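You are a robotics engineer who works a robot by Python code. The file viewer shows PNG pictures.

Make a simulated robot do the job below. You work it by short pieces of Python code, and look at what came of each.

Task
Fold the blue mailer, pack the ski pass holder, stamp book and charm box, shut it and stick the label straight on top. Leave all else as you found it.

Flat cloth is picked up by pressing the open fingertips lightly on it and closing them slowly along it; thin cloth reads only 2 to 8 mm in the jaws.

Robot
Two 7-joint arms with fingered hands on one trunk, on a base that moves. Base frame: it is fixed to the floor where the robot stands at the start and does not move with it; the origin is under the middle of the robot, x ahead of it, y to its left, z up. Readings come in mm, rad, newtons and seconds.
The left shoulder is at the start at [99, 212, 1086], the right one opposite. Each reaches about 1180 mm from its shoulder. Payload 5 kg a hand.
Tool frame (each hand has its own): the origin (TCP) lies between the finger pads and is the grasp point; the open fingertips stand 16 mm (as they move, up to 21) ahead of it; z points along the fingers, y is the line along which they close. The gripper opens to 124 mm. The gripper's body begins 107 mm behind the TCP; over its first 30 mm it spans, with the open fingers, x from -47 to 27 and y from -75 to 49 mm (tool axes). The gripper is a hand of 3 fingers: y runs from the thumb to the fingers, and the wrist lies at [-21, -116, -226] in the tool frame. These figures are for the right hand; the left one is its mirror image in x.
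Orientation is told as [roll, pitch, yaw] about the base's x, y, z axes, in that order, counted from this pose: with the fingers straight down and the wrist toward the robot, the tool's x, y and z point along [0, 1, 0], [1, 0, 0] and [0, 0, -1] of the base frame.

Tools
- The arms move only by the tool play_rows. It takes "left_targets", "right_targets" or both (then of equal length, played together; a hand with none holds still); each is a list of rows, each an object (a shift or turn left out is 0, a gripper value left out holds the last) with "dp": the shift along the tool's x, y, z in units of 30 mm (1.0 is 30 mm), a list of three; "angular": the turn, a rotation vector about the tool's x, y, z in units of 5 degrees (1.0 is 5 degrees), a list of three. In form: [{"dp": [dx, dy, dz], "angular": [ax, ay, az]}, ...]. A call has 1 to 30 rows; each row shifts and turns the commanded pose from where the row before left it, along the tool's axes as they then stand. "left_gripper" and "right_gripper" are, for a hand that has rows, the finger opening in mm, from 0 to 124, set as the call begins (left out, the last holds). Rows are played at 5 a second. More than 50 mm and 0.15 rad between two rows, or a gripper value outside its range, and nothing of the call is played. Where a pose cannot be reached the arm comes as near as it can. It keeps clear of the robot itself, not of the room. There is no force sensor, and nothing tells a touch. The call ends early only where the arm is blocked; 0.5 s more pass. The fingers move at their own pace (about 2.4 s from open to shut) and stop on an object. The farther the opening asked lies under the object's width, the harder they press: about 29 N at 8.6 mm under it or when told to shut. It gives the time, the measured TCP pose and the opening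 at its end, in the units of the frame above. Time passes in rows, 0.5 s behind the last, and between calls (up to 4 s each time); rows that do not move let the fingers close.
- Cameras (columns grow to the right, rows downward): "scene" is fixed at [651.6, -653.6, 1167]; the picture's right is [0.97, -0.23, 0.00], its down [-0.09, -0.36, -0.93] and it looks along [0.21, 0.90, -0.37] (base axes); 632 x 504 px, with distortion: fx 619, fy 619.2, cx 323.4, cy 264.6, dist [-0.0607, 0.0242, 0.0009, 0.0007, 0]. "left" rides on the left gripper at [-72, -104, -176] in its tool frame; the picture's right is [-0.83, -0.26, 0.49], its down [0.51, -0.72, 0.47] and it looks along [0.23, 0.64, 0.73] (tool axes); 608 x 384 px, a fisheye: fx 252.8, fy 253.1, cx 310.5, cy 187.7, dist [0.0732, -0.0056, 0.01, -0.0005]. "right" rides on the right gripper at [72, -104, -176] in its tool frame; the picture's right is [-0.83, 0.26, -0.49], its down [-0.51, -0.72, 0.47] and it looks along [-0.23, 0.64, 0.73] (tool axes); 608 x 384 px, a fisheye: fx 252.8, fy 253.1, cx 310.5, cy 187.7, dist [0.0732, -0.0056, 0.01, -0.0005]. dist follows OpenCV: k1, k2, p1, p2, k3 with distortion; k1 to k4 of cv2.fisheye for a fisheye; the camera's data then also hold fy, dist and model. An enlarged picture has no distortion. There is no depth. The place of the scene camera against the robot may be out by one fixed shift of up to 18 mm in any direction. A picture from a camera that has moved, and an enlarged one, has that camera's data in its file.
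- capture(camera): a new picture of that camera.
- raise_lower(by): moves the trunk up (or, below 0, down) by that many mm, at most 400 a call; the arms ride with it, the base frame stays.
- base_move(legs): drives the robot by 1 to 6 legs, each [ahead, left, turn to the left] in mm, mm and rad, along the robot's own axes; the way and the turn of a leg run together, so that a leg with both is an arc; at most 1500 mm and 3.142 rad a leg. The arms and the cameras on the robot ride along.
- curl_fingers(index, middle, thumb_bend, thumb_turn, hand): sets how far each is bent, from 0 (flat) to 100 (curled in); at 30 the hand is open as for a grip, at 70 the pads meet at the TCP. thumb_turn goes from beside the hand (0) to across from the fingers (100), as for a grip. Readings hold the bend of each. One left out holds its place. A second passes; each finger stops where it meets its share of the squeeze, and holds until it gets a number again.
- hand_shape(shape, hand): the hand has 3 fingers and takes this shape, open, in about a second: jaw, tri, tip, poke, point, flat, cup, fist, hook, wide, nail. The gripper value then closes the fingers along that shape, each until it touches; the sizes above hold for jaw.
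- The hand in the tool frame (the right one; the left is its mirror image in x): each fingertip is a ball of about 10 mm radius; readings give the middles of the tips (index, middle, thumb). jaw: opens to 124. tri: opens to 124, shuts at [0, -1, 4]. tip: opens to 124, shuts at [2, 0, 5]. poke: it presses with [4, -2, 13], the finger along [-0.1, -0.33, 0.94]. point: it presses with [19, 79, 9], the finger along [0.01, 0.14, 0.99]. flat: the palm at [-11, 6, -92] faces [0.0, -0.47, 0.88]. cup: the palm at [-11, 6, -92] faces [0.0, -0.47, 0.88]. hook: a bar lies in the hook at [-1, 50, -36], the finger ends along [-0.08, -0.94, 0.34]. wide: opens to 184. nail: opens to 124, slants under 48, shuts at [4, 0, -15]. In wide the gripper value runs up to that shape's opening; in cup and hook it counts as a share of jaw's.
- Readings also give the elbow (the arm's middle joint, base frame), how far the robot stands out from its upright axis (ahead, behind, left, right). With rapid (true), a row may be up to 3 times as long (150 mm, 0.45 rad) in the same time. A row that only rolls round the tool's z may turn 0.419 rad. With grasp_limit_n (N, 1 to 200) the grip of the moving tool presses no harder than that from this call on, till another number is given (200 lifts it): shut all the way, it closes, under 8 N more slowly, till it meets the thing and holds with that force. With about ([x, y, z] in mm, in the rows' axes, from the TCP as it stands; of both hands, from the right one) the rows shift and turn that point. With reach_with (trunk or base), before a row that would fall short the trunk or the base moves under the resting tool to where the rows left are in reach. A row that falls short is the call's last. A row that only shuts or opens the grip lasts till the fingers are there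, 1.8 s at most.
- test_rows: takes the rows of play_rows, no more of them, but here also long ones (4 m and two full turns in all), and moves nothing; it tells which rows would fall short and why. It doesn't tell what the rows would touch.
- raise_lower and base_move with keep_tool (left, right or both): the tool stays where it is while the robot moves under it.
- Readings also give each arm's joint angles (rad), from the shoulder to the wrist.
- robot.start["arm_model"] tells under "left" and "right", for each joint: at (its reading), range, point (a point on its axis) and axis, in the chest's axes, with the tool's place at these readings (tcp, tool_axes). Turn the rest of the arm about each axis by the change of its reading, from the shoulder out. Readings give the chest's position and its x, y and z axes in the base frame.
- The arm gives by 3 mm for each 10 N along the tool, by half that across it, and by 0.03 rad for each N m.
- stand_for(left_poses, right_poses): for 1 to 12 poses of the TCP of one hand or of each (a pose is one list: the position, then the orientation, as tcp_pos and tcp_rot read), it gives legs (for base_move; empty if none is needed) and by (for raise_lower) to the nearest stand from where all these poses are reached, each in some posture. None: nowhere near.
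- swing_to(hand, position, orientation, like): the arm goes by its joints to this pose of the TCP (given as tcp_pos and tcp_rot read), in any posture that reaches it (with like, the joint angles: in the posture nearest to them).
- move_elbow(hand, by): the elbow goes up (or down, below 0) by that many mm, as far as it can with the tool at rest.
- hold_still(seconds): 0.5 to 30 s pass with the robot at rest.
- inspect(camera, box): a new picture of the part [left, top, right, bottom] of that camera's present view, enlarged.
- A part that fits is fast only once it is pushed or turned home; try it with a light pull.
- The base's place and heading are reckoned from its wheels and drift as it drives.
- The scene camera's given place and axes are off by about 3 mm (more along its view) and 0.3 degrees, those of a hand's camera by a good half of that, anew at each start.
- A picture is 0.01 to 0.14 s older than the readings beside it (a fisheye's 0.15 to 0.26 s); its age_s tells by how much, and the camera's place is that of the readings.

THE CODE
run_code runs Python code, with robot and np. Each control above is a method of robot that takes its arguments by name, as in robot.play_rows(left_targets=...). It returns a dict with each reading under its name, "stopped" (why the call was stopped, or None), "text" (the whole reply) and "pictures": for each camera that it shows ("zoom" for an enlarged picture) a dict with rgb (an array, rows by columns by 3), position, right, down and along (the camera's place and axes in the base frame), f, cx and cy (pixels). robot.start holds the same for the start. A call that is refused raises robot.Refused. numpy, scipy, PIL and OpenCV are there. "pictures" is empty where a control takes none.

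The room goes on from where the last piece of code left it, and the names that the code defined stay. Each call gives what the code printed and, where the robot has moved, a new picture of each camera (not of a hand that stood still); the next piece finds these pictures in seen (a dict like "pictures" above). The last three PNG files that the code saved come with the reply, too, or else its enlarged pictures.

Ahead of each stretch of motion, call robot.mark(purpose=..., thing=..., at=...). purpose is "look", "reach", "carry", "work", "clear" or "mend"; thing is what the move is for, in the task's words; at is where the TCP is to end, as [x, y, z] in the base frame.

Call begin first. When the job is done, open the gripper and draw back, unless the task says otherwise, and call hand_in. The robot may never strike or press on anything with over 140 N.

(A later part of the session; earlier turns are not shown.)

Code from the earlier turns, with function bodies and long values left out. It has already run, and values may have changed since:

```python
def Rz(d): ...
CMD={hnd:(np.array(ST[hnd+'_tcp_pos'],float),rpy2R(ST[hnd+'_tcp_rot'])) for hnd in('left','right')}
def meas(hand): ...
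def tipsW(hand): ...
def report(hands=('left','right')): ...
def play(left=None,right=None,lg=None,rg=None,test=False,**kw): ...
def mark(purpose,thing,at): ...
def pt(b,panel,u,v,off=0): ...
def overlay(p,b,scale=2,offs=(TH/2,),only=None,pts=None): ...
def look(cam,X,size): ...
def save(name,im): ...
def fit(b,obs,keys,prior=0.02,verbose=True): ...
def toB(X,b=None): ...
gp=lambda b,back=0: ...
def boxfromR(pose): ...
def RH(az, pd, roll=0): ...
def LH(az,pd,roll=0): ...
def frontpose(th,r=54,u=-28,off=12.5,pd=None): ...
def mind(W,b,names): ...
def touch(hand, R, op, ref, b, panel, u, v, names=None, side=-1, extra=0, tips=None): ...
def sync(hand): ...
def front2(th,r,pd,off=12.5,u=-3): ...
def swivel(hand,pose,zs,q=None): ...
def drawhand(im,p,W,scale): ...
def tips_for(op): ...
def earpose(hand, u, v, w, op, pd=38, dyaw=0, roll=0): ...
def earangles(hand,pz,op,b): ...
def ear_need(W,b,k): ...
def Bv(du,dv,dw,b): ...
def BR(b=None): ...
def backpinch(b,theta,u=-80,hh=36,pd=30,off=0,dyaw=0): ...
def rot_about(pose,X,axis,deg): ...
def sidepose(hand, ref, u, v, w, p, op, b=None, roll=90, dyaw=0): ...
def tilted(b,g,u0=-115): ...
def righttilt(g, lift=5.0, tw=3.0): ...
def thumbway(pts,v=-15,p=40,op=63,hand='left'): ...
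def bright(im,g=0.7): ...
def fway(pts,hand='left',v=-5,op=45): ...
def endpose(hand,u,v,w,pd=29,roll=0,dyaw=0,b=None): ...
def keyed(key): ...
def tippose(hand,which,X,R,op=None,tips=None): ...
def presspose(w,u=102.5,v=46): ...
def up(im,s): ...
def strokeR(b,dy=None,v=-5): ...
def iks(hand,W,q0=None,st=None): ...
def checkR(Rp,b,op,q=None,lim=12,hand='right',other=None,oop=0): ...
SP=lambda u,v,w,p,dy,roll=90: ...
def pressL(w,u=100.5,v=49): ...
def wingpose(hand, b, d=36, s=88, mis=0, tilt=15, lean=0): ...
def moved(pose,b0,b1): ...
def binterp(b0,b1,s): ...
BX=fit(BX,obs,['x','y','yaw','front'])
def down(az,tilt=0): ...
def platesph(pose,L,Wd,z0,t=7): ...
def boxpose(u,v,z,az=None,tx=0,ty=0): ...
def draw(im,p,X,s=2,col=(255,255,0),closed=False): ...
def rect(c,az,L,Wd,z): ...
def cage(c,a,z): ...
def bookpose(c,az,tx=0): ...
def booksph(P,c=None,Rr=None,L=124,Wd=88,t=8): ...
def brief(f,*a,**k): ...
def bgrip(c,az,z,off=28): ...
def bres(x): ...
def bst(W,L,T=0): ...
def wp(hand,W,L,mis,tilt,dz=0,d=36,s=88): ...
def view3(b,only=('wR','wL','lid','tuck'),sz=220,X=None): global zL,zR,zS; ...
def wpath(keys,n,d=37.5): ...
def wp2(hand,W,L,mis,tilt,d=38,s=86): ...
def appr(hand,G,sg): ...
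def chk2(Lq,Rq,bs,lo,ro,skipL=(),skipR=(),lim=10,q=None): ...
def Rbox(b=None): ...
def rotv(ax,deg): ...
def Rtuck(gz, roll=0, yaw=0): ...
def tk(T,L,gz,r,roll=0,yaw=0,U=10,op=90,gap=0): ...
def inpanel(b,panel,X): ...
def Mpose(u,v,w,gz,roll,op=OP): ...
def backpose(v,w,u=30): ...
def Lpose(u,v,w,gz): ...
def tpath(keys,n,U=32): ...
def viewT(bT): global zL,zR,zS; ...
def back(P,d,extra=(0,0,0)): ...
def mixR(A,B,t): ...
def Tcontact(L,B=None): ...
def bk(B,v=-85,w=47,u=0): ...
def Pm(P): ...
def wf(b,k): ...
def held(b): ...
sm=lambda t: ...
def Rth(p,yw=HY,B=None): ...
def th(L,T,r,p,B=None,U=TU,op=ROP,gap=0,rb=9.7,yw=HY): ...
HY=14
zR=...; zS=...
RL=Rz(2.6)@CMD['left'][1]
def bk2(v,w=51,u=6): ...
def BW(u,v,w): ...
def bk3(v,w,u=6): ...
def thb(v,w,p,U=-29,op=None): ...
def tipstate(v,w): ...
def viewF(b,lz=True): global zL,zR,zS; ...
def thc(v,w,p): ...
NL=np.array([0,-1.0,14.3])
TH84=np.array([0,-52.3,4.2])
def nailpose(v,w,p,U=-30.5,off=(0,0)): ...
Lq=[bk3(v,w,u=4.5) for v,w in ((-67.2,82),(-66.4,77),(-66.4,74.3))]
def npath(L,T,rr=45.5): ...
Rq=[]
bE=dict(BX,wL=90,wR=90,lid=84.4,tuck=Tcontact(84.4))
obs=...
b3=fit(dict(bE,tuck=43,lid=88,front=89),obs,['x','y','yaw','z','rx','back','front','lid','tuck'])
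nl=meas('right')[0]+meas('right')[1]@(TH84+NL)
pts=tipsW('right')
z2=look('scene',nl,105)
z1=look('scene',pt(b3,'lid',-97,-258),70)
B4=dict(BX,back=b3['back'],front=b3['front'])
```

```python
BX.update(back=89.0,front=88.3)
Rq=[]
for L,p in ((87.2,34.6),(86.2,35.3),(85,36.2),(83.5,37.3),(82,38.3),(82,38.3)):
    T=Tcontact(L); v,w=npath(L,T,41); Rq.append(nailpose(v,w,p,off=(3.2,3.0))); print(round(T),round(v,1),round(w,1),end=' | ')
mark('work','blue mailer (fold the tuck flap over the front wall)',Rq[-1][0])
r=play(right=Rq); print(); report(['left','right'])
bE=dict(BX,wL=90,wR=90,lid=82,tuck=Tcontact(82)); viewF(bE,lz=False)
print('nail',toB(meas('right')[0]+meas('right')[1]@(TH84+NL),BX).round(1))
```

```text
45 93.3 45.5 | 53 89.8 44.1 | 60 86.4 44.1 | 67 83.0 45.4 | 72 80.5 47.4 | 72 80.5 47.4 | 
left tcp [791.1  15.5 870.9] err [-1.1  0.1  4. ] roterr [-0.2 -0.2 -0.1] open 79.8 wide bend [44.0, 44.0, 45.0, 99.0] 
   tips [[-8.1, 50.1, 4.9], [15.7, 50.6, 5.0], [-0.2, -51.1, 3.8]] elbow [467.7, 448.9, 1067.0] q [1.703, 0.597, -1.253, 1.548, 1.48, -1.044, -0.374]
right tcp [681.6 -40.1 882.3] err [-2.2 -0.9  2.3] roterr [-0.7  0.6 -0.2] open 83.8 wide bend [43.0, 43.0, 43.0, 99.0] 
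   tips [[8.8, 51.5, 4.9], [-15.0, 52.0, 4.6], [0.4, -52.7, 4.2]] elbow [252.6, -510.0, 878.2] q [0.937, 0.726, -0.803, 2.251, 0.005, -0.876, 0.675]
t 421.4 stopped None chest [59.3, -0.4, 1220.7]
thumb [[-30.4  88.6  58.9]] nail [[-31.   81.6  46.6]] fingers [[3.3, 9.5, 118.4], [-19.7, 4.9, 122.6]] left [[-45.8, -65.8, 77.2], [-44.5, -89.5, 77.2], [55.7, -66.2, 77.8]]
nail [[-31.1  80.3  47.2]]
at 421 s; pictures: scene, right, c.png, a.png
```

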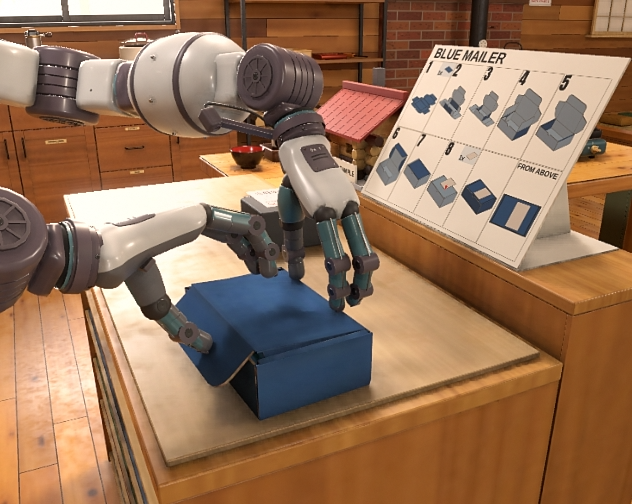

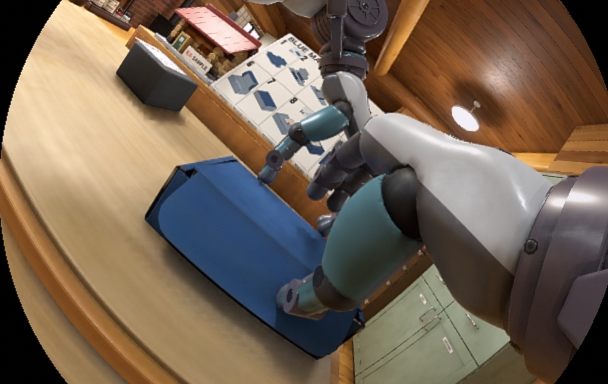

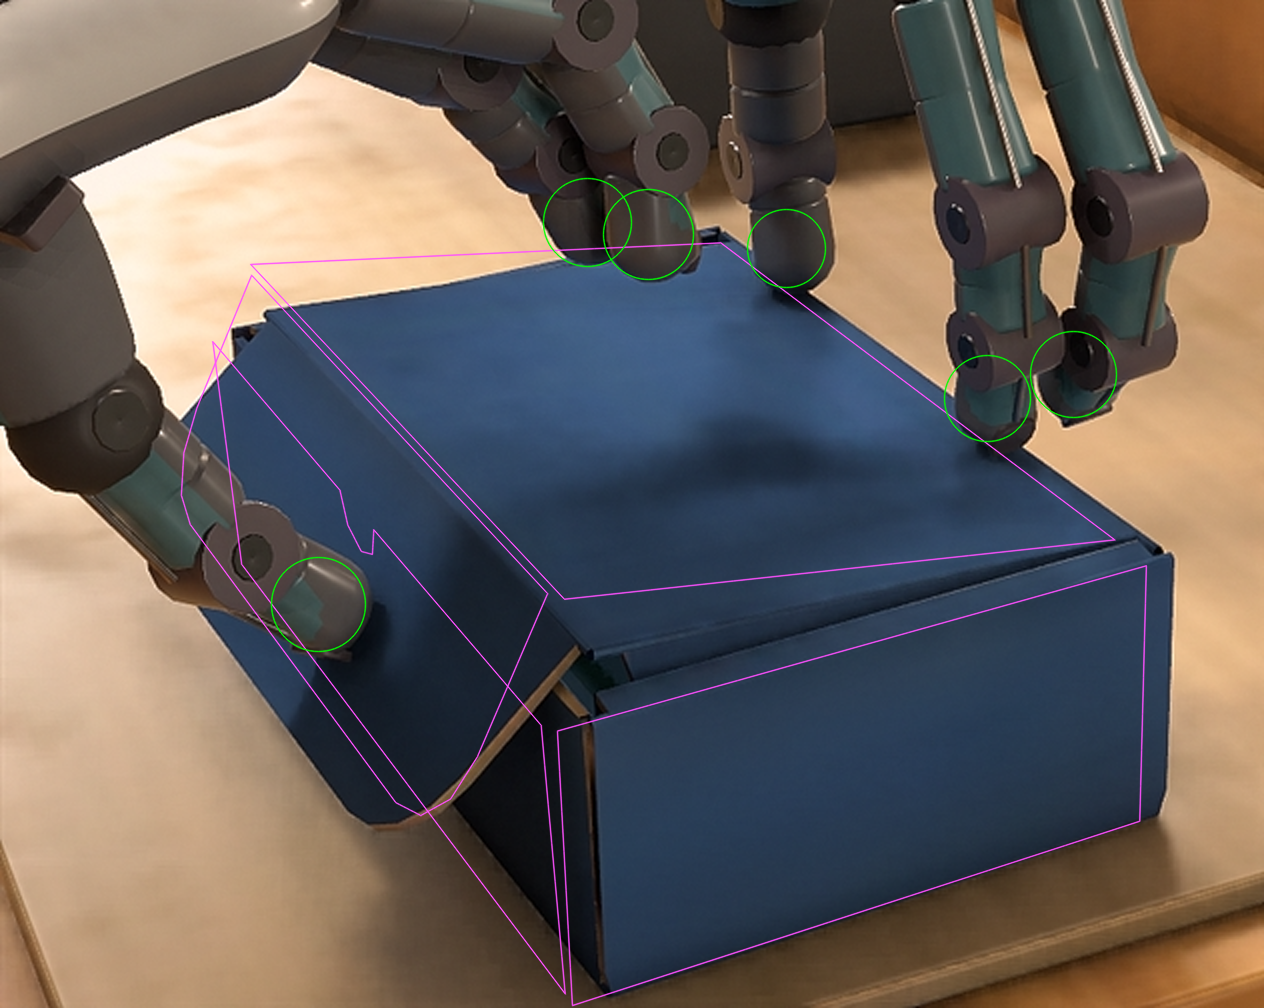

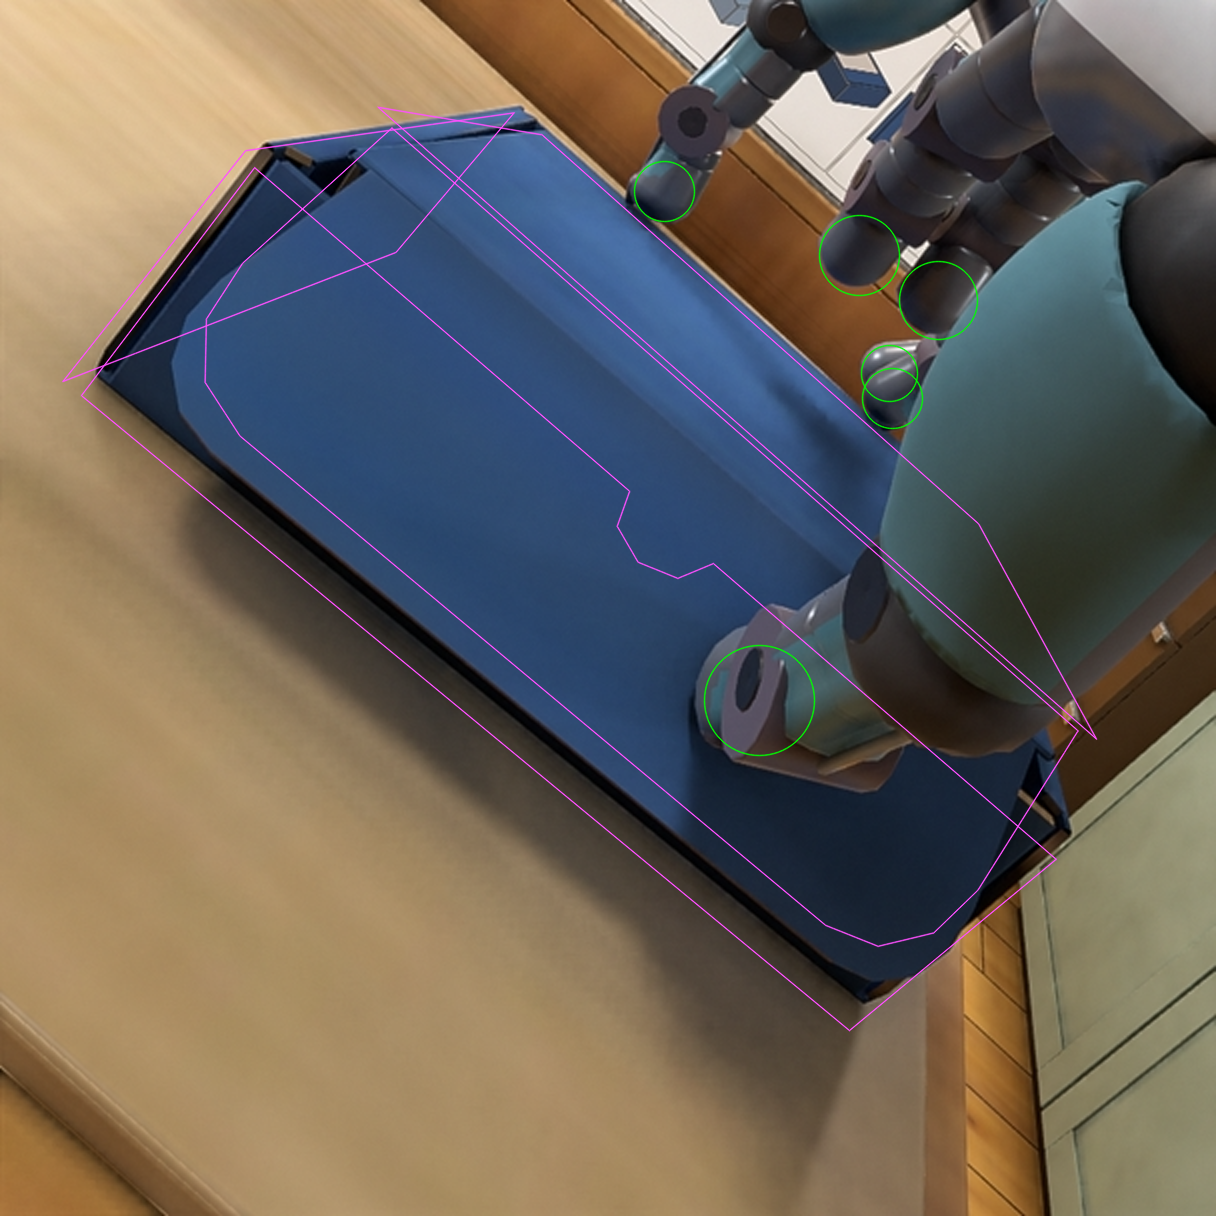

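```python
obs=[(zS,'lid',-97.5,-258,0,(590,654)),(zS,'lid',97.5,-258,-1,(266,312)),(zS,'oR',-171.5,-67.7,-1,(1172,555)),(zS,'oR',-108,-67.7,-1,(1161,814)),(zS,'oR',-171.5,67.7,-1,(596,718)),(zS,'front',-105,129,0,(586,715)),(zS,'oL',171.5,-67.7,-1,(716,228)),(zS,'oL',171.5,67.7,-1,(232,329)),(zS,'tuck',-70.5,-316,-1,(347,810)),(zS,'tuck',-81.5,-313,-1,(371,824)),
(zR,'lid',97.5,-258,-1,(353,149)),(zR,'oL',171.5,-67.7,-1,(522,106)),(zR,'oL',171.5,67.7,-1,(266,143)),(zR,'front',105,129,0,(274,158)),(zR,'tuck',81.5,-313,-1,(179,415)),(zR,'tuck',89.5,-305,-1,(173,360)),(zR,'lid',97.5,-129,-1,(546,129)),(zR,'front',-105,129,0,(1058,822))]
b3=fit(dict(bE,tuck=50,lid=86,front=89),obs,['x','y','yaw','z','rx','back','front','lid','tuck'])
nl=meas('right')[0]+meas('right')[1]@(TH84+NL); print('nail',inpanel(b3,'tuck',nl).round(1))
BX.update(x=b3['x'],y=b3['y'],yaw=b3['yaw'],back=89,front=85); Uv=Rz(BX['yaw'])[:,0]; Vv=Rz(BX['yaw'])[:,1]
for nm,X in (('hinge',pt(b3,'lid',0,-129)),('crease',pt(b3,'lid',-30,-258)),('corner',pt(b3,'tuck',-30,-314,-1.4)),('walltop',pt(b3,'front',-30,129)),('thumb',tipsW('right')[2]),('nail',nl),('left',tipsW('left'))): print(nm,toB(X,BX).round(1).tolist())
print('cmd thumb',toB(CMD['right'][0]+CMD['right'][1]@TH84,BX).round(1))
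```

```text
{'x': 730.2, 'y': -7.7, 'yaw': 107.1, 'z': 791.3, 'rx': 0.3, 'back': 89.3, 'front': 88.6, 'lid': 87.4, 'tuck': 45.1} res [0.7 1.3 0.2 1.2 0.5 1.  0.5 0.8 1.  1.1 0.9 1.7 1.  1.8 2.2 2.8 0.7 0.7]
nail [[ -29.4 -292.4    2.2]]
hinge [[-0.0, -67.1, 63.5]]
crease [[-30.0, 61.6, 71.6]]
corner [[-30.0, 104.5, 35.6]]
walltop [[-30.0, 67.1, 64.3]]
thumb [[-28.6, 94.3, 58.9]]
nail [[-29.4, 85.9, 47.2]]
left [[-46.2, -59.9, 77.2], [-45.3, -83.7, 77.2], [55.3, -61.8, 77.8]]
cmd thumb [[-28.6  91.   56.3]]
at 421 s; pictures: none, as the robot has not moved
```

```python
def ballpose(v,w,p,U=-29,off=(0,2.2)):
    R=Rth(p,HY); return (BW(U,v-off[0],w-off[1])-R@TH84,R)
RL=Rz(0.9)@RL; eL=np.array([0,0,-1.])
Rq=[ballpose(*k) for k in ((94,61,38),(100,68,36.5),(111,78,34),(124,85,31.5),(132,88,30),(133,89,30))]
Lq=[CMD['left'],CMD['left']]+[bk3(v,w,u=4.5) for v,w in ((-62,81),(-75,82),(-84,72),(-84,56),(-81,49),(-80.3,48.5),(-80.3,48.5))]
mark('mend','blue mailer (ease off the tuck flap; left fingers behind the back wall)',Rq[-1][0])
r=play(left=Lq,right=Rq); report(['left','right'])
bE=dict(BX,wL=90,wR=90,lid=70,tuck=20); viewF(bE)
```

```text
left tcp [810.7  19.6 840.4] err [ 0.5 -0.9 -1.5] roterr [-0.1 -0.1  0. ] open 79.9 wide bend [44.0, 44.0, 45.0, 99.0] 
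   tips [[-8.8, 49.9, 5.4], [15.7, 50.6, 5.0], [-0.2, -51.1, 3.8]] elbow [468.6, 443.6, 1058.9] q [1.686, 0.576, -1.265, 1.477, 1.484, -1.012, -0.419]
right tcp [648.7 -50.2 904.7] err [ 0.8 -0.  -0.1] roterr [-0.  -0.1  0. ] open 84.5 wide bend [43.0, 43.0, 43.0, 99.0] 
   tips [[8.8, 51.5, 4.9], [-15.0, 52.0, 4.6], [0.4, -52.7, 4.2]] elbow [272.5, -529.9, 910.2] q [1.016, 0.784, -0.805, 2.344, 0.213, -1.033, 0.651]
t 423.3 stopped None chest [59.7, 0.2, 1220.6]
thumb [[-29.  132.6  86.4]] nail [[-29.5 127.3  73.3]] fingers [[4.4, 46.6, 135.4], [-18.5, 41.3, 138.8]] left [[-48.0, -80.0, 46.1], [-46.8, -104.5, 46.5], [53.4, -80.8, 47.5]]
at 423 s; pictures: scene, right, left, c.png, a.png, b.png
```

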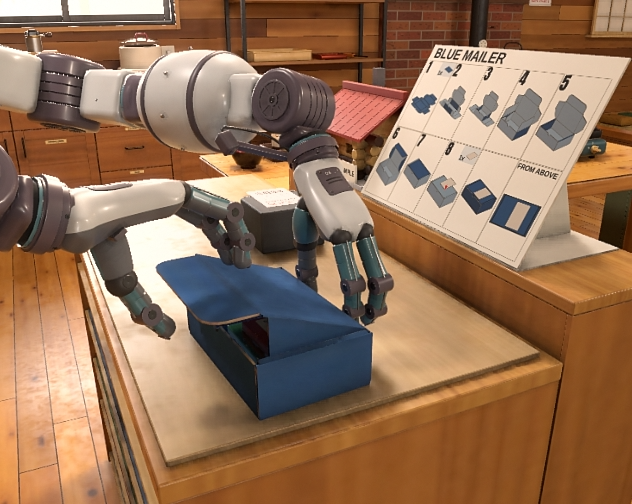

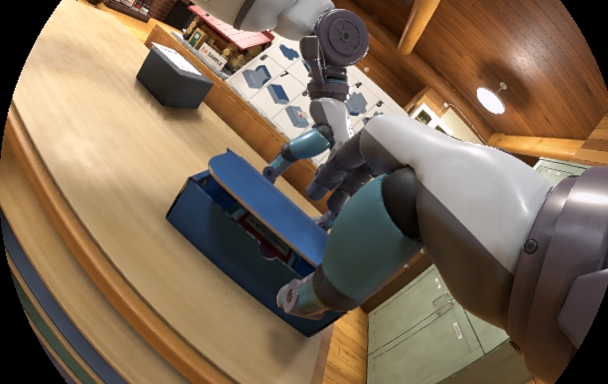

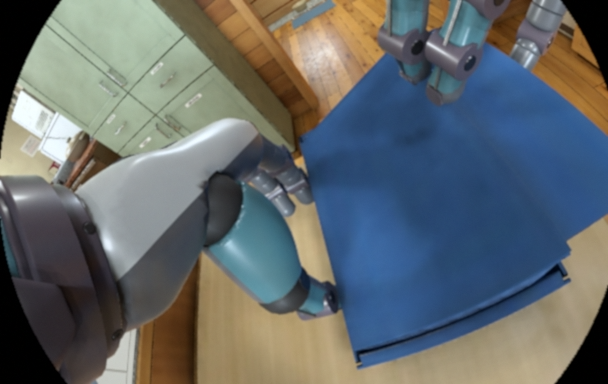

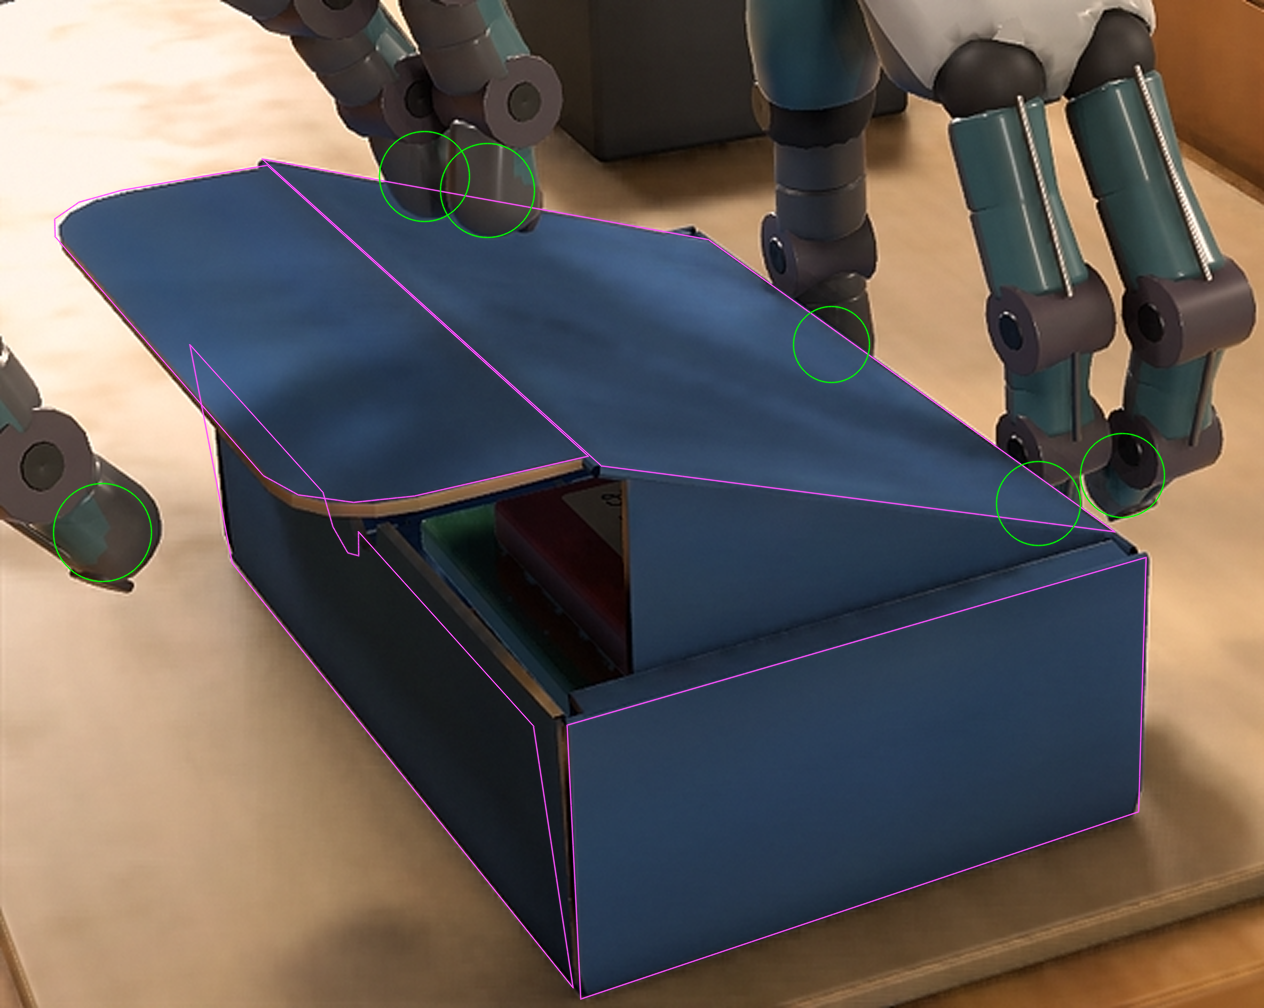

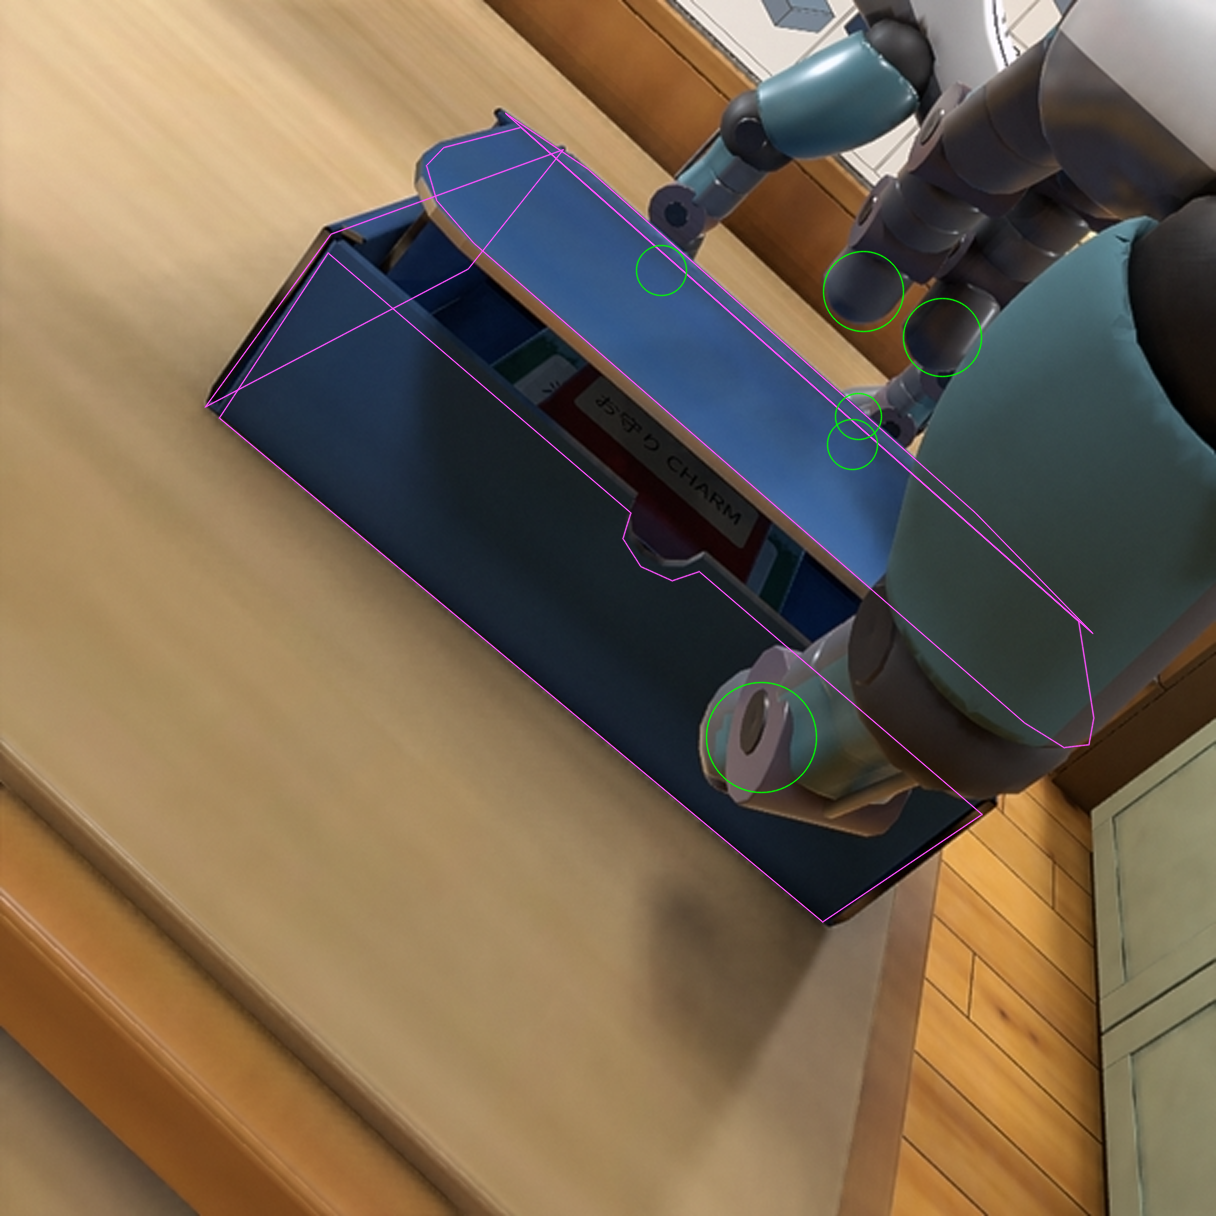

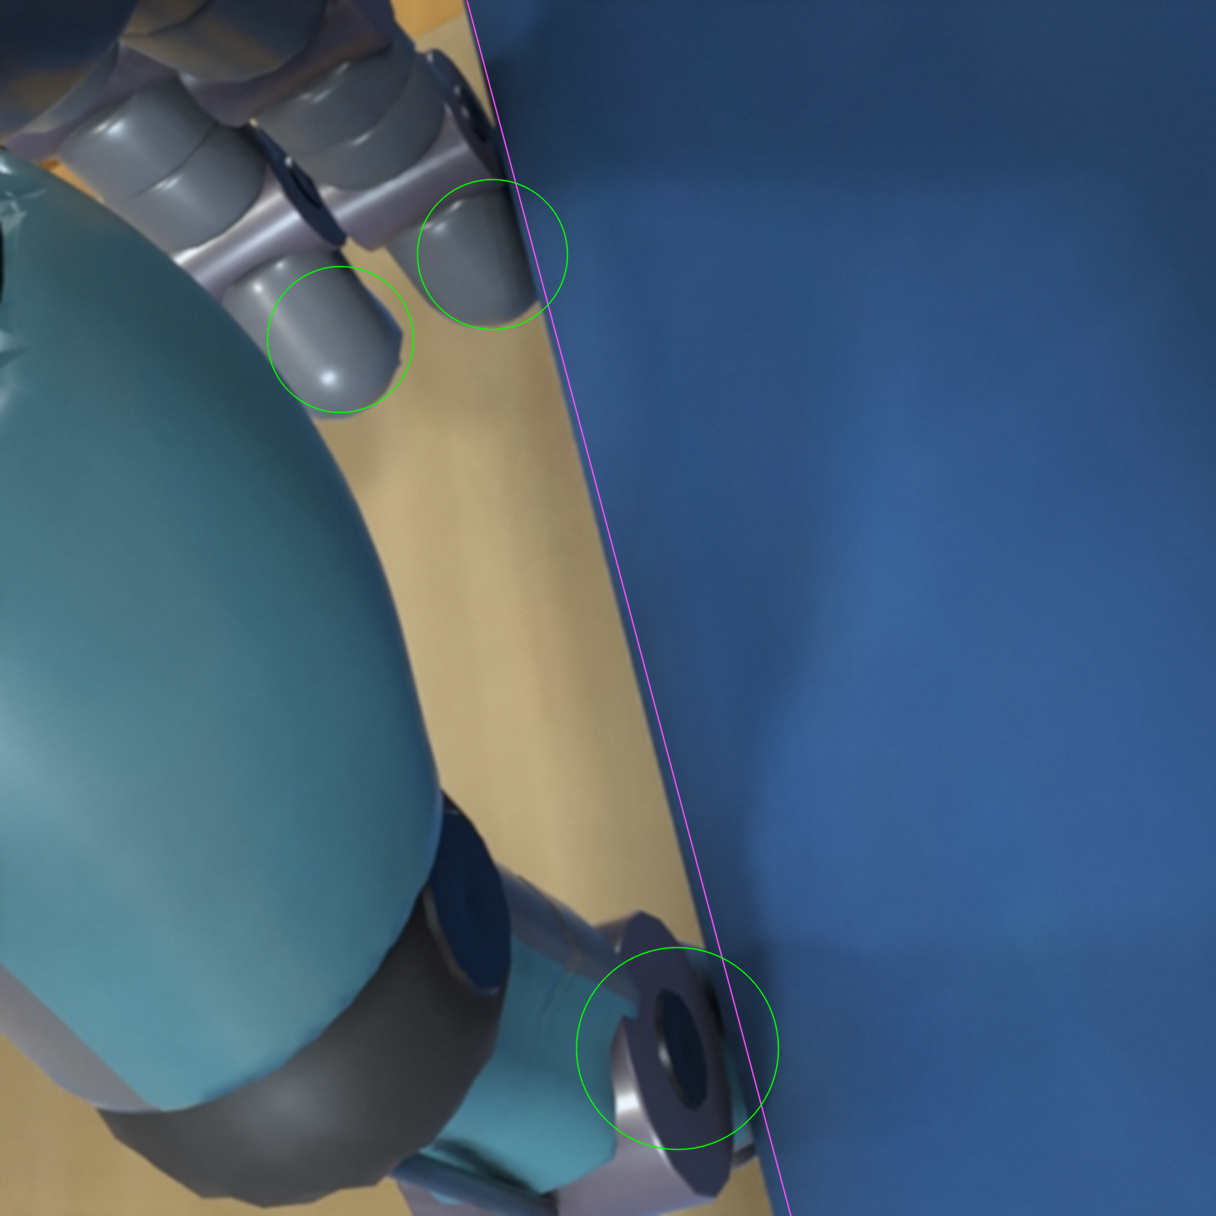

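```python
obs=[(zS,'lid',-97.5,-258,0,(594,469)),(zS,'lid',97.5,-258,-1,(261,161)),(zS,'oR',-171.5,-67.7,-1,(1148,555)),(zS,'oR',-108,-67.7,-1,(1138,812)),(zS,'oR',-171.5,67.7,-1,(568,722)),(zS,'front',-105,129,0,(558,718)),(zS,'tuck',-70.5,-314.5,-1,(268,478)),(zS,'tuck',-81.5,-311.5,-1,(299,497)),(zS,'tuck',81.5,-311.5,-1,(61,238)),
(zR,'lid',97.5,-258,-1,(499,110)),(zR,'oL',171.5,67.7,-1,(328,228)),(zR,'front',105,129,0,(336,243)),(zR,'tuck',81.5,-311.5,-1,(428,196)),(zR,'tuck',89.5,-303.5,-1,(420,163)),(zR,'front',105,66,-1,(215,412))]
b3=fit(dict(bE,front=89),obs,['x','y','yaw','z','back','front','lid','tuck'])
for nm,X in (('hinge',pt(b3,'lid',0,-129)),('crease',pt(b3,'lid',-30,-258)),('tip',pt(b3,'tuck',-30,-314.5,0)),('walltop',pt(b3,'front',-30,129))): print(nm,toB(X,BX).round(1).tolist())
BX['front']=b3['front']
def tipstate(v,w,LT=56.5):
    H=toB(pt(BX,'lid',0,-129),BX)[0,1:]; d=np.array([v,w])-H; D=np.hypot(*d); T=np.degrees(np.arccos(np.clip((D*D-129**2-LT**2)/(2*129*LT),-1,1)))
    thq=np.degrees(np.arctan2(d[1],d[0])+np.arctan2(LT*np.sin(np.radians(T)),129+LT*np.cos(np.radians(T))))
    return dict(BX,wL=90,wR=90,tuck=T,lid=180-BX['back']-thq)
TP=[(108,109),(104.5,103),(99,96),(92,89),(83,83),(73,79),(63,77.5),(55,77)]
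bsP=[tipstate(*t) for t in TP]; print([(round(b['lid']),round(b['tuck'])) for b in bsP])
Rq=[ballpose(v+11.8,w+2.3,23,off=(0,0)) for v,w in TP]
chk2([CMD['left']],Rq,bsP,80,76,skipL=('back','lid'),lim=8)
print([[round(-inpanel(b,'lid',P[0]+P[1]@tips_for(84)[0])[0][k]-(129 if k==1 else 0)) for k in (1,2)] for P,b in zip(Rq,bsP)])
```

```text
{'x': 731.3, 'y': -5.6, 'yaw': 106.9, 'z': 789.3, 'back': 90.5, 'front': 87.9, 'lid': 68.4, 'tuck': 21.5} res [0.5 0.6 0.5 0.4 0.3 0.4 0.3 0.5 3.7 0.2 0.4 0.2 0.5 0.3 0.4]
hinge [[1.6, -67.1, 61.9]]
crease [[-28.1, 53.3, 108.5]]
tip [[-27.9, 109.8, 108.2]]
walltop [[-28.0, 66.8, 61.9]]
[(68, 27), (66, 40), (64, 53), (63, 65), (62, 78), (61, 90), (60, 101), (59, 109)]
0 L {} R {'tuck:thumb': -4} (68, 'palm', 'middle') 
1 L {} R {'tuck:thumb': -3} (64, 'palm', 'middle') 
2 L {} R {'tuck:thumb': -3} (59, 'palm', 'middle') 
3 L {} R {'lid:index': 7, 'tuck:thumb': -3} (53, 'palm', 'middle') 
4 L {} R {'lid:index': 4, 'tuck:thumb': -3} (45, 'palm', 'middle') 
5 L {} R {'lid:index': 3, 'tuck:thumb': -2} (35, 'palm', 'middle') 
6 L {} R {'front:thumb': 7, 'lid:index': 5, 'tuck:thumb': -2} (26, 'palm', 'middle') 
7 L {} R {'front:thumb': 7, 'lid:index': 8, 'tuck:thumb': -3} (18, 'palm', 'middle') 
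ql [1.69, 0.58, -1.27, 1.48, 1.48, -1.02, -0.42] qr [1.13, 0.65, -0.81, 2.15, 0.39, -1.1, 0.52]
[[122, 42], [118, 34], [111, 27], [102, 22], [92, 19], [81, 18], [73, 20], [66, 23]]
at 423 s; pictures: none, as the robot has not moved
```

```python
Rq=[ballpose(132,96,27.5,off=(0,0.5)),ballpose(128,107,25,off=(0,0.5)),ballpose(122,111,23.5,off=(0,.5))]+[ballpose(v+11.8,w+2.3,23,off=(o,0.8)) for (v,w),o in zip(TP[:4],(0.8,2,3,3))]
Rq.append(Rq[-1])
mark('work','blue mailer (fold the tuck flap down)',Rq[-1][0])
r=play(right=Rq); report(['left','right']); viewF(bsP[3],lz=False)
```

```text
left tcp [813.1  21.5 840.6] err [ 2.9  1.  -1.2] roterr [-0.2 -0.1  0.3] open 79.4 wide bend [44.0, 44.0, 45.0, 100.0] 
   tips [[-7.6, 49.1, 5.2], [15.7, 50.6, 5.0], [1.4, -50.3, 2.5]] elbow [468.6, 443.6, 1058.9] q [1.686, 0.576, -1.265, 1.473, 1.482, -1.012, -0.415]
right tcp [681.4 -41.2 905.6] err [-0.4 -1.4  2.4] roterr [-0.2  0.6 -0.2] open 88.1 wide bend [43.0, 43.0, 41.0, 99.0] 
   tips [[8.8, 51.5, 4.9], [-15.0, 52.0, 4.6], [0.0, -56.9, 4.0]] elbow [322.9, -508.8, 923.8] q [1.154, 0.726, -0.84, 2.239, 0.398, -1.136, 0.599]
t 425.4 stopped None chest [59.5, 0.1, 1220.8]
thumb [[-31.2 106.1  91.8]] nail [[-31.7 102.5  78.2]] fingers [[3.2, 10.3, 130.3], [-19.8, 4.8, 133.0]] left [[-46.0, -84.3, 46.5], [-45.5, -107.7, 46.8], [53.8, -85.0, 48.9]]
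at 426 s; pictures: scene, right, left, c.png, a.png
```

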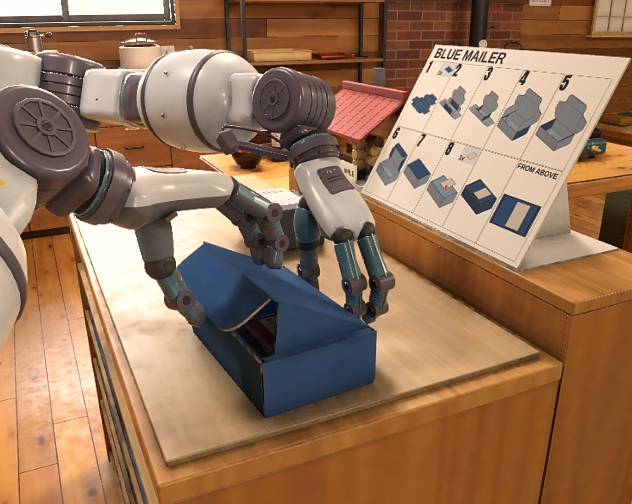

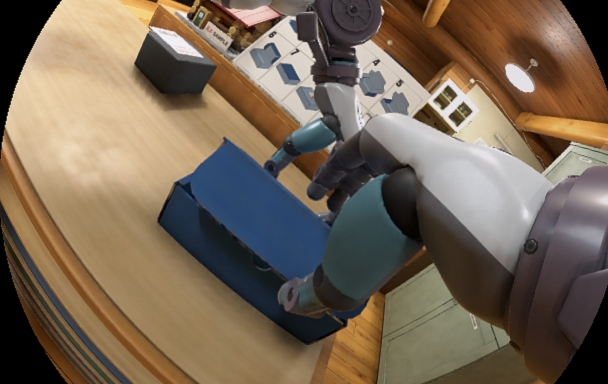

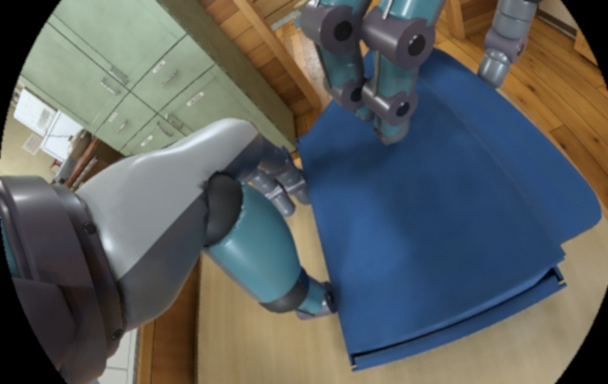

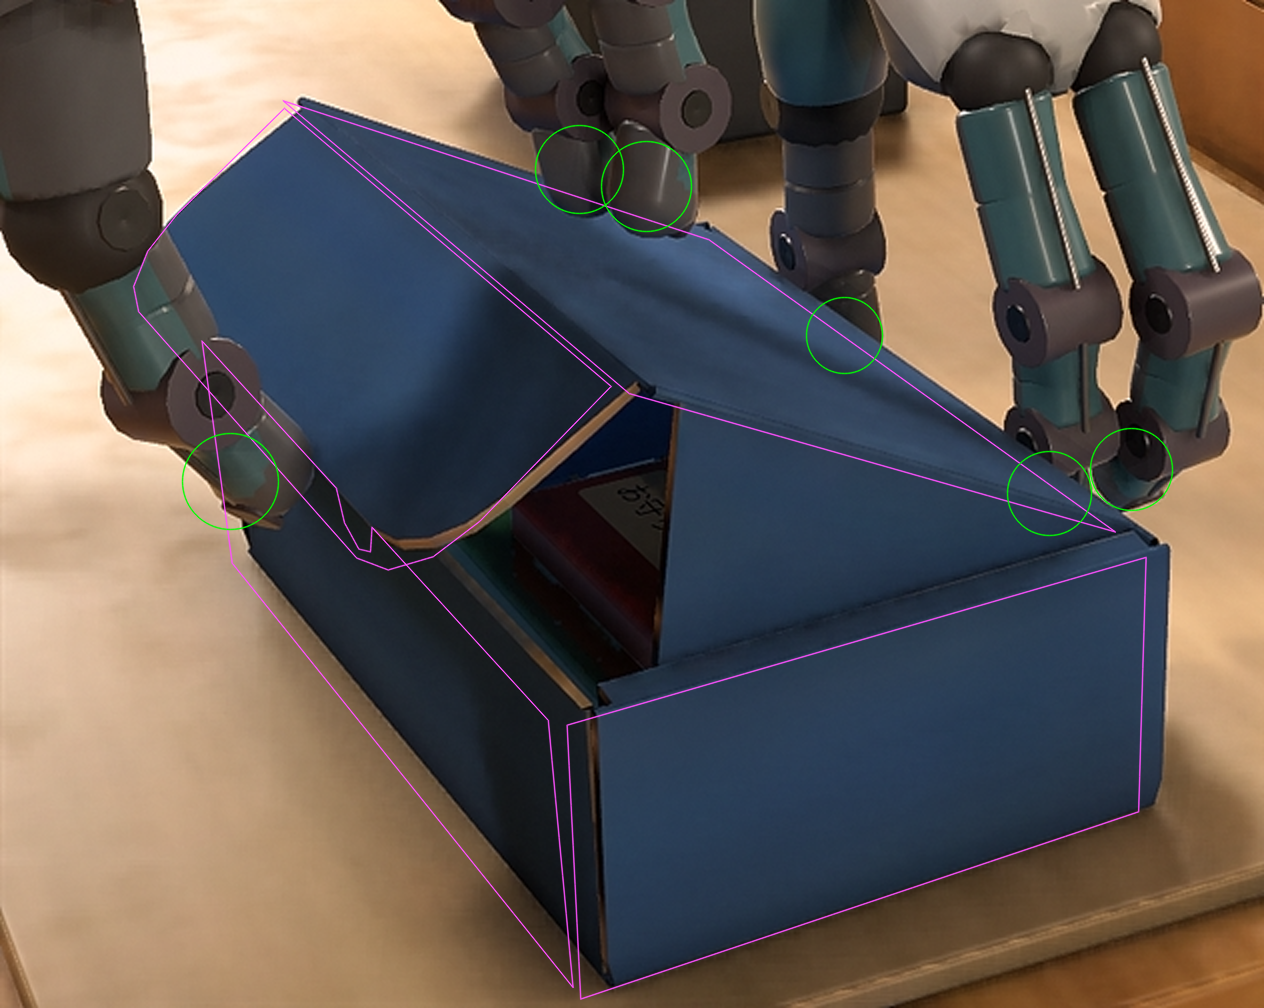

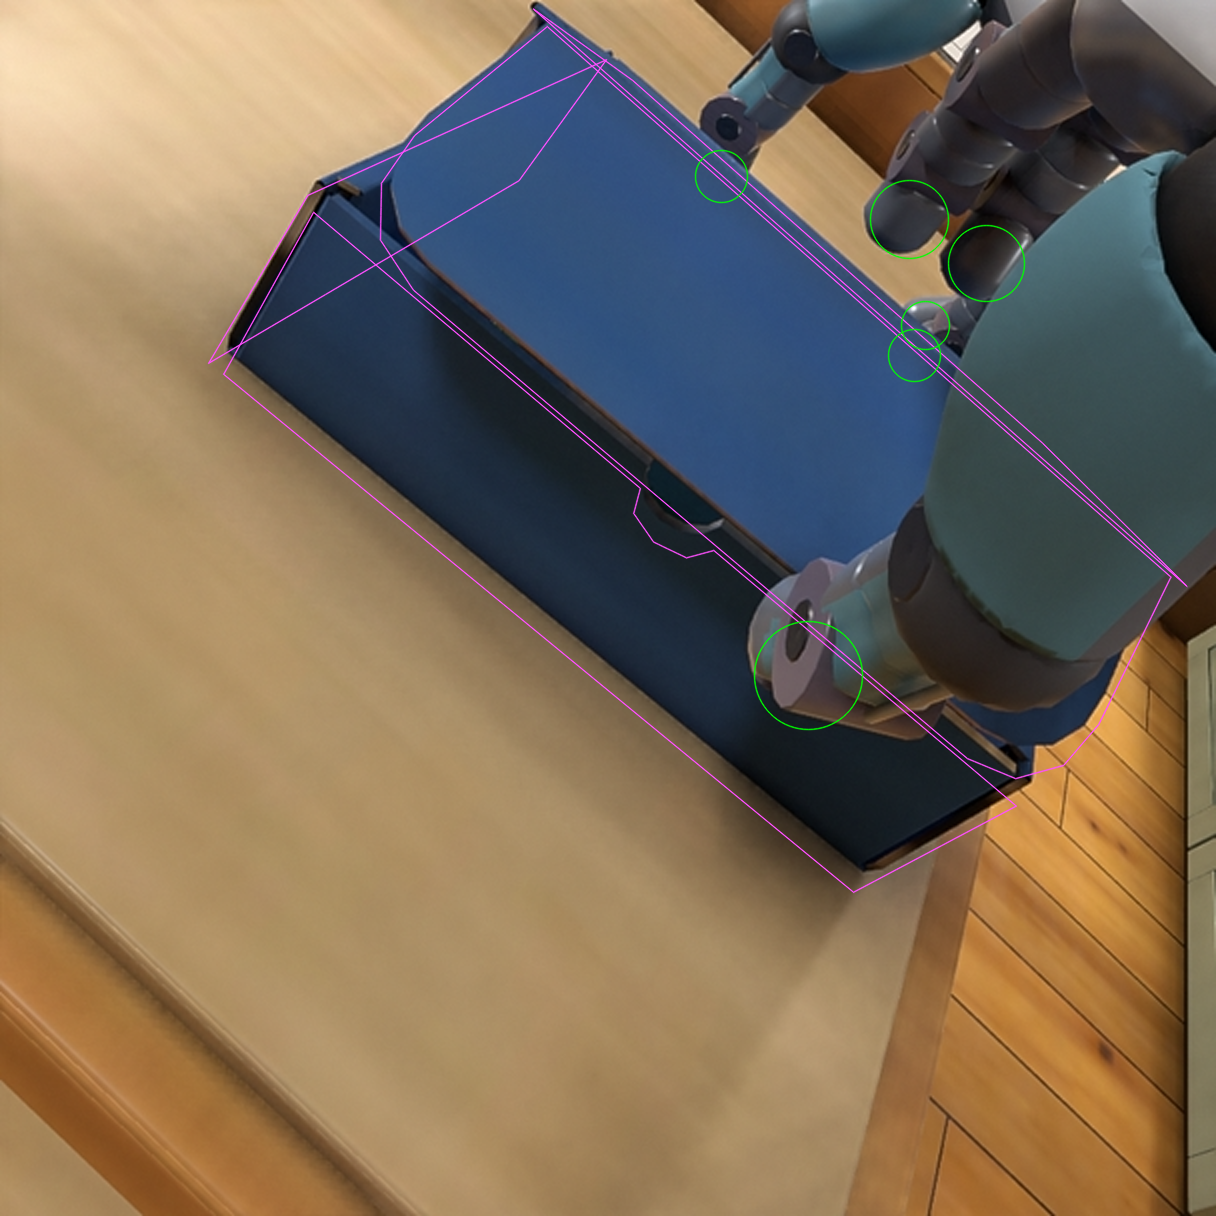

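```python
obs=[(zS,'lid',-97.5,-258,0,(648,388)),(zS,'lid',97.5,-258,-1,(300,99)),(zS,'oR',-171.5,-67.7,-1,(1169,546)),(zS,'oR',-108,-67.7,-1,(1156,803)),(zS,'oR',-171.5,67.7,-1,(599,712)),(zS,'front',-105,129,0,(587,709)),(zS,'tuck',-70.5,-314.5,-1,(370,527)),(zS,'tuck',-81.5,-311.5,-1,(398,542)),(zS,'oR',-108,67.7,-1,(612,985)),
(zR,'lid',97.5,-258,-1,(533,5)),(zR,'oL',171.5,67.7,-1,(320,180)),(zR,'front',105,129,0,(331,196)),(zR,'tuck',81.5,-311.5,-1,(400,228)),(zR,'tuck',89.5,-303.5,-1,(392,182)),(zR,'front',105,66,-1,(237,357)),(zR,'front',-105,129,0,(1018,772)),(zR,'front',-105,66,-1,(863,869))]
b3=fit(dict(bsP[3],tuck=57),obs,['x','y','yaw','z','back','front','lid','tuck'])
BX.update(x=b3['x'],y=b3['y'],yaw=b3['yaw'],back=b3['back'],front=b3['front']); Uv=Rz(BX['yaw'])[:,0]; Vv=Rz(BX['yaw'])[:,1]
for nm,X in (('hinge',pt(b3,'lid',0,-129)),('crease',pt(b3,'lid',-30,-258)),('tip',pt(b3,'tuck',-30,-314.5,0)),('walltop',pt(b3,'front',-30,129))): print(nm,toB(X,BX).round(1).tolist())
print('cmd ball',toB(CMD['right'][0]+CMD['right'][1]@TH84,BX).round(1),'meas',toB(meas('right')[0]+meas('right')[1]@TH84,BX).round(1))
z2=look('scene',pt(b3,'tuck',-30,-314),105); save('a.png',overlay(z2,b3,only=('tuck','front'),offs=(-1.4,),pts=[meas('right')[0]+meas('right')[1]@TH84]))
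```

```text
{'x': 735.5, 'y': -5.0, 'yaw': 107.6, 'z': 790.7, 'back': 90.2, 'front': 88.0, 'lid': 62.5, 'tuck': 59.1} res [1.5 1.3 0.4 1.4 0.3 0.7 1.  0.8 0.4 0.9 1.2 0.8 1.8 3.5 1.3 0.2 1.5]
hinge [[0.0, -65.8, 63.3]]
crease [[-30.0, 48.8, 122.6]]
tip [[-30.0, 96.8, 92.8]]
walltop [[-30.0, 68.3, 63.3]]
cmd ball [[-29.1 106.9  90.5]] meas [[-30.2 108.   93.4]]
at 426 s; pictures: a.png
```

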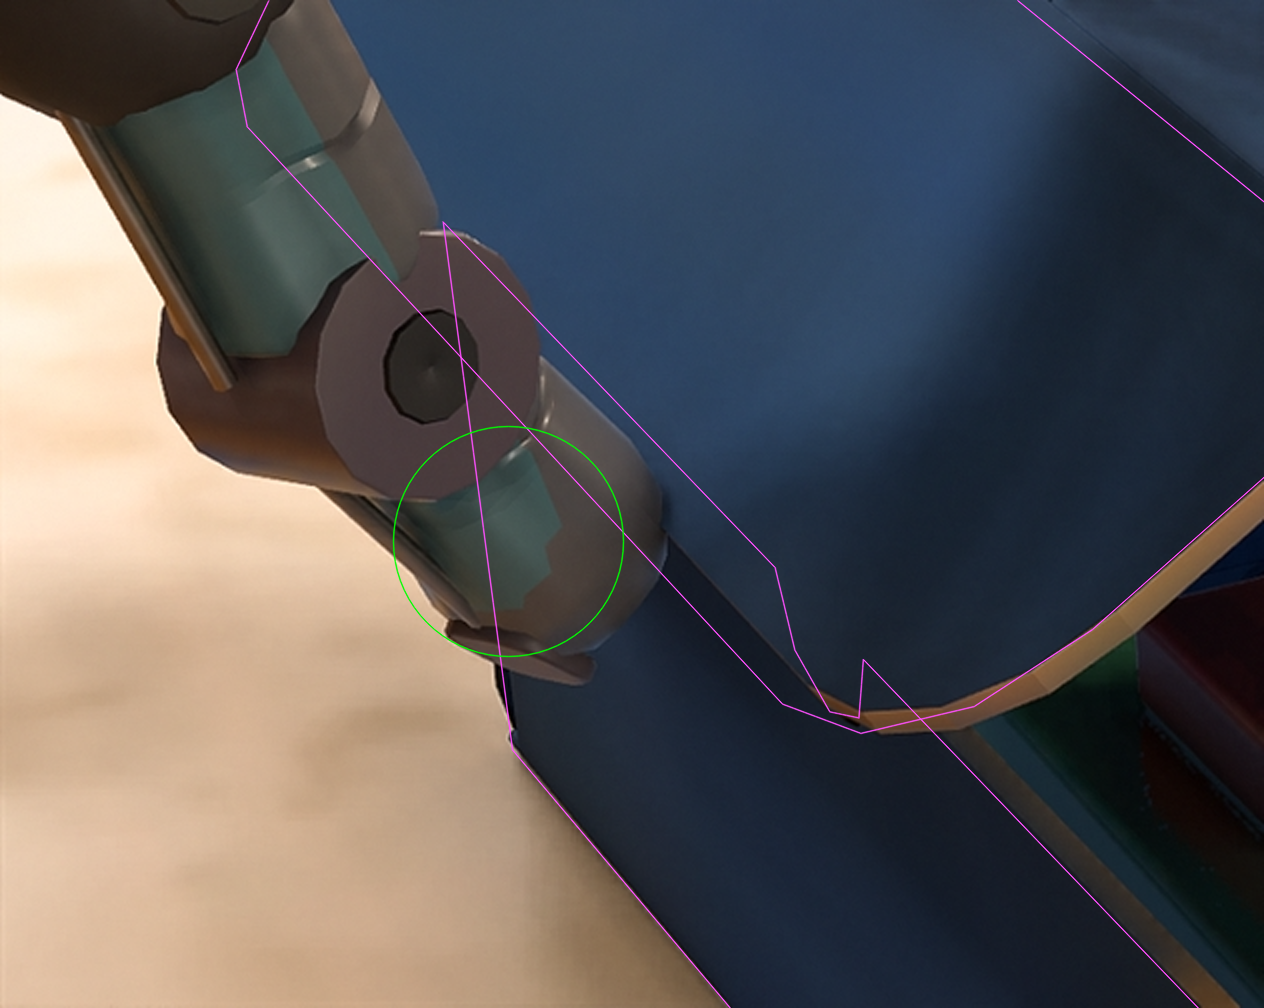

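```python
TP=[(90.5,90.5),(82,86),(72,82.5),(62.5,81),(56,80.6),(54.5,80.6)]
bsP=[tipstate(*t,LT=55.5) for t in TP]; print([(round(b['lid']),round(b['tuck'])) for b in bsP])
Rq=[ballpose(v+13,w-0.5,23,off=(1.3,2.7)) for v,w in TP]
chk2([CMD['left']],Rq,bsP,80,76,skipL=('back','lid'),lim=8)
mark('work','blue mailer (fold the tuck flap down)',Rq[-1][0])
r=play(right=Rq+[Rq[-1]]); report(['left','right']); viewF(bsP[-1],lz=False)
print('meas ball',toB(meas('right')[0]+meas('right')[1]@TH84,BX).round(1))
```

```text
[(61, 68), (60, 79), (58, 91), (57, 102), (56, 109), (56, 110)]
0 L {} R {'lid:index': 3, 'lid:middle': 7, 'tuck:thumb': -6} (46, 'palm', 'middle') 
1 L {} R {'lid:index': 1, 'lid:middle': 6, 'tuck:thumb': -5} (38, 'palm', 'middle') 
2 L {} R {'lid:index': 1, 'lid:middle': 6, 'tuck:thumb': -5} (29, 'palm', 'middle') 
3 L {} R {'front:thumb': 5, 'lid:index': 3, 'tuck:thumb': -4} (20, 'palm', 'middle') 
4 L {} R {'front:thumb': 5, 'lid:index': 5, 'tuck:thumb': -4} (13, 'palm', 'middle') 
5 L {} R {'front:thumb': 5, 'lid:index': 6, 'tuck:thumb': -4} (12, 'palm', 'middle') 
ql [1.69, 0.58, -1.27, 1.48, 1.48, -1.02, -0.42] qr [1.18, 0.67, -0.85, 2.13, 0.4, -1.07, 0.55]
left tcp [811.9  20.5 842.6] err [1.7 0.  0.8] roterr [-0.2  0.   0.2] open 77.7 wide bend [45.0, 45.0, 45.0, 100.0] 
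   tips [[-7.2, 47.4, 5.3], [15.5, 48.9, 5.4], [0.8, -49.4, 4.8]] elbow [471.0, 443.3, 1058.0] q [1.686, 0.576, -1.265, 1.477, 1.484, -1.012, -0.417]
right tcp [719.1 -26.9 891.8] err [-1.2  0.   1.7] roterr [-0.3  0.3 -0.2] open 84.1 wide bend [43.0, 43.0, 43.0, 99.0] 
   tips [[8.8, 51.5, 4.9], [-15.0, 52.0, 4.6], [0.3, -52.1, 3.5]] elbow [338.2, -486.7, 918.6] q [1.18, 0.672, -0.855, 2.131, 0.398, -1.084, 0.553]
t 428.0 stopped None chest [59.6, 0.3, 1220.8]
thumb [[-28.2  67.7  80.1]] nail [[-28.7  64.1  66.5]] fingers [[4.9, -23.8, 116.6], [-18.1, -29.4, 119.4]] left [[-46.7, -76.7, 48.5], [-46.5, -99.4, 48.3], [50.5, -77.8, 48.7]]
meas ball [[-28.5  67.5  79.4]]
at 428 s; pictures: scene, right, left, c.png, a.png
```

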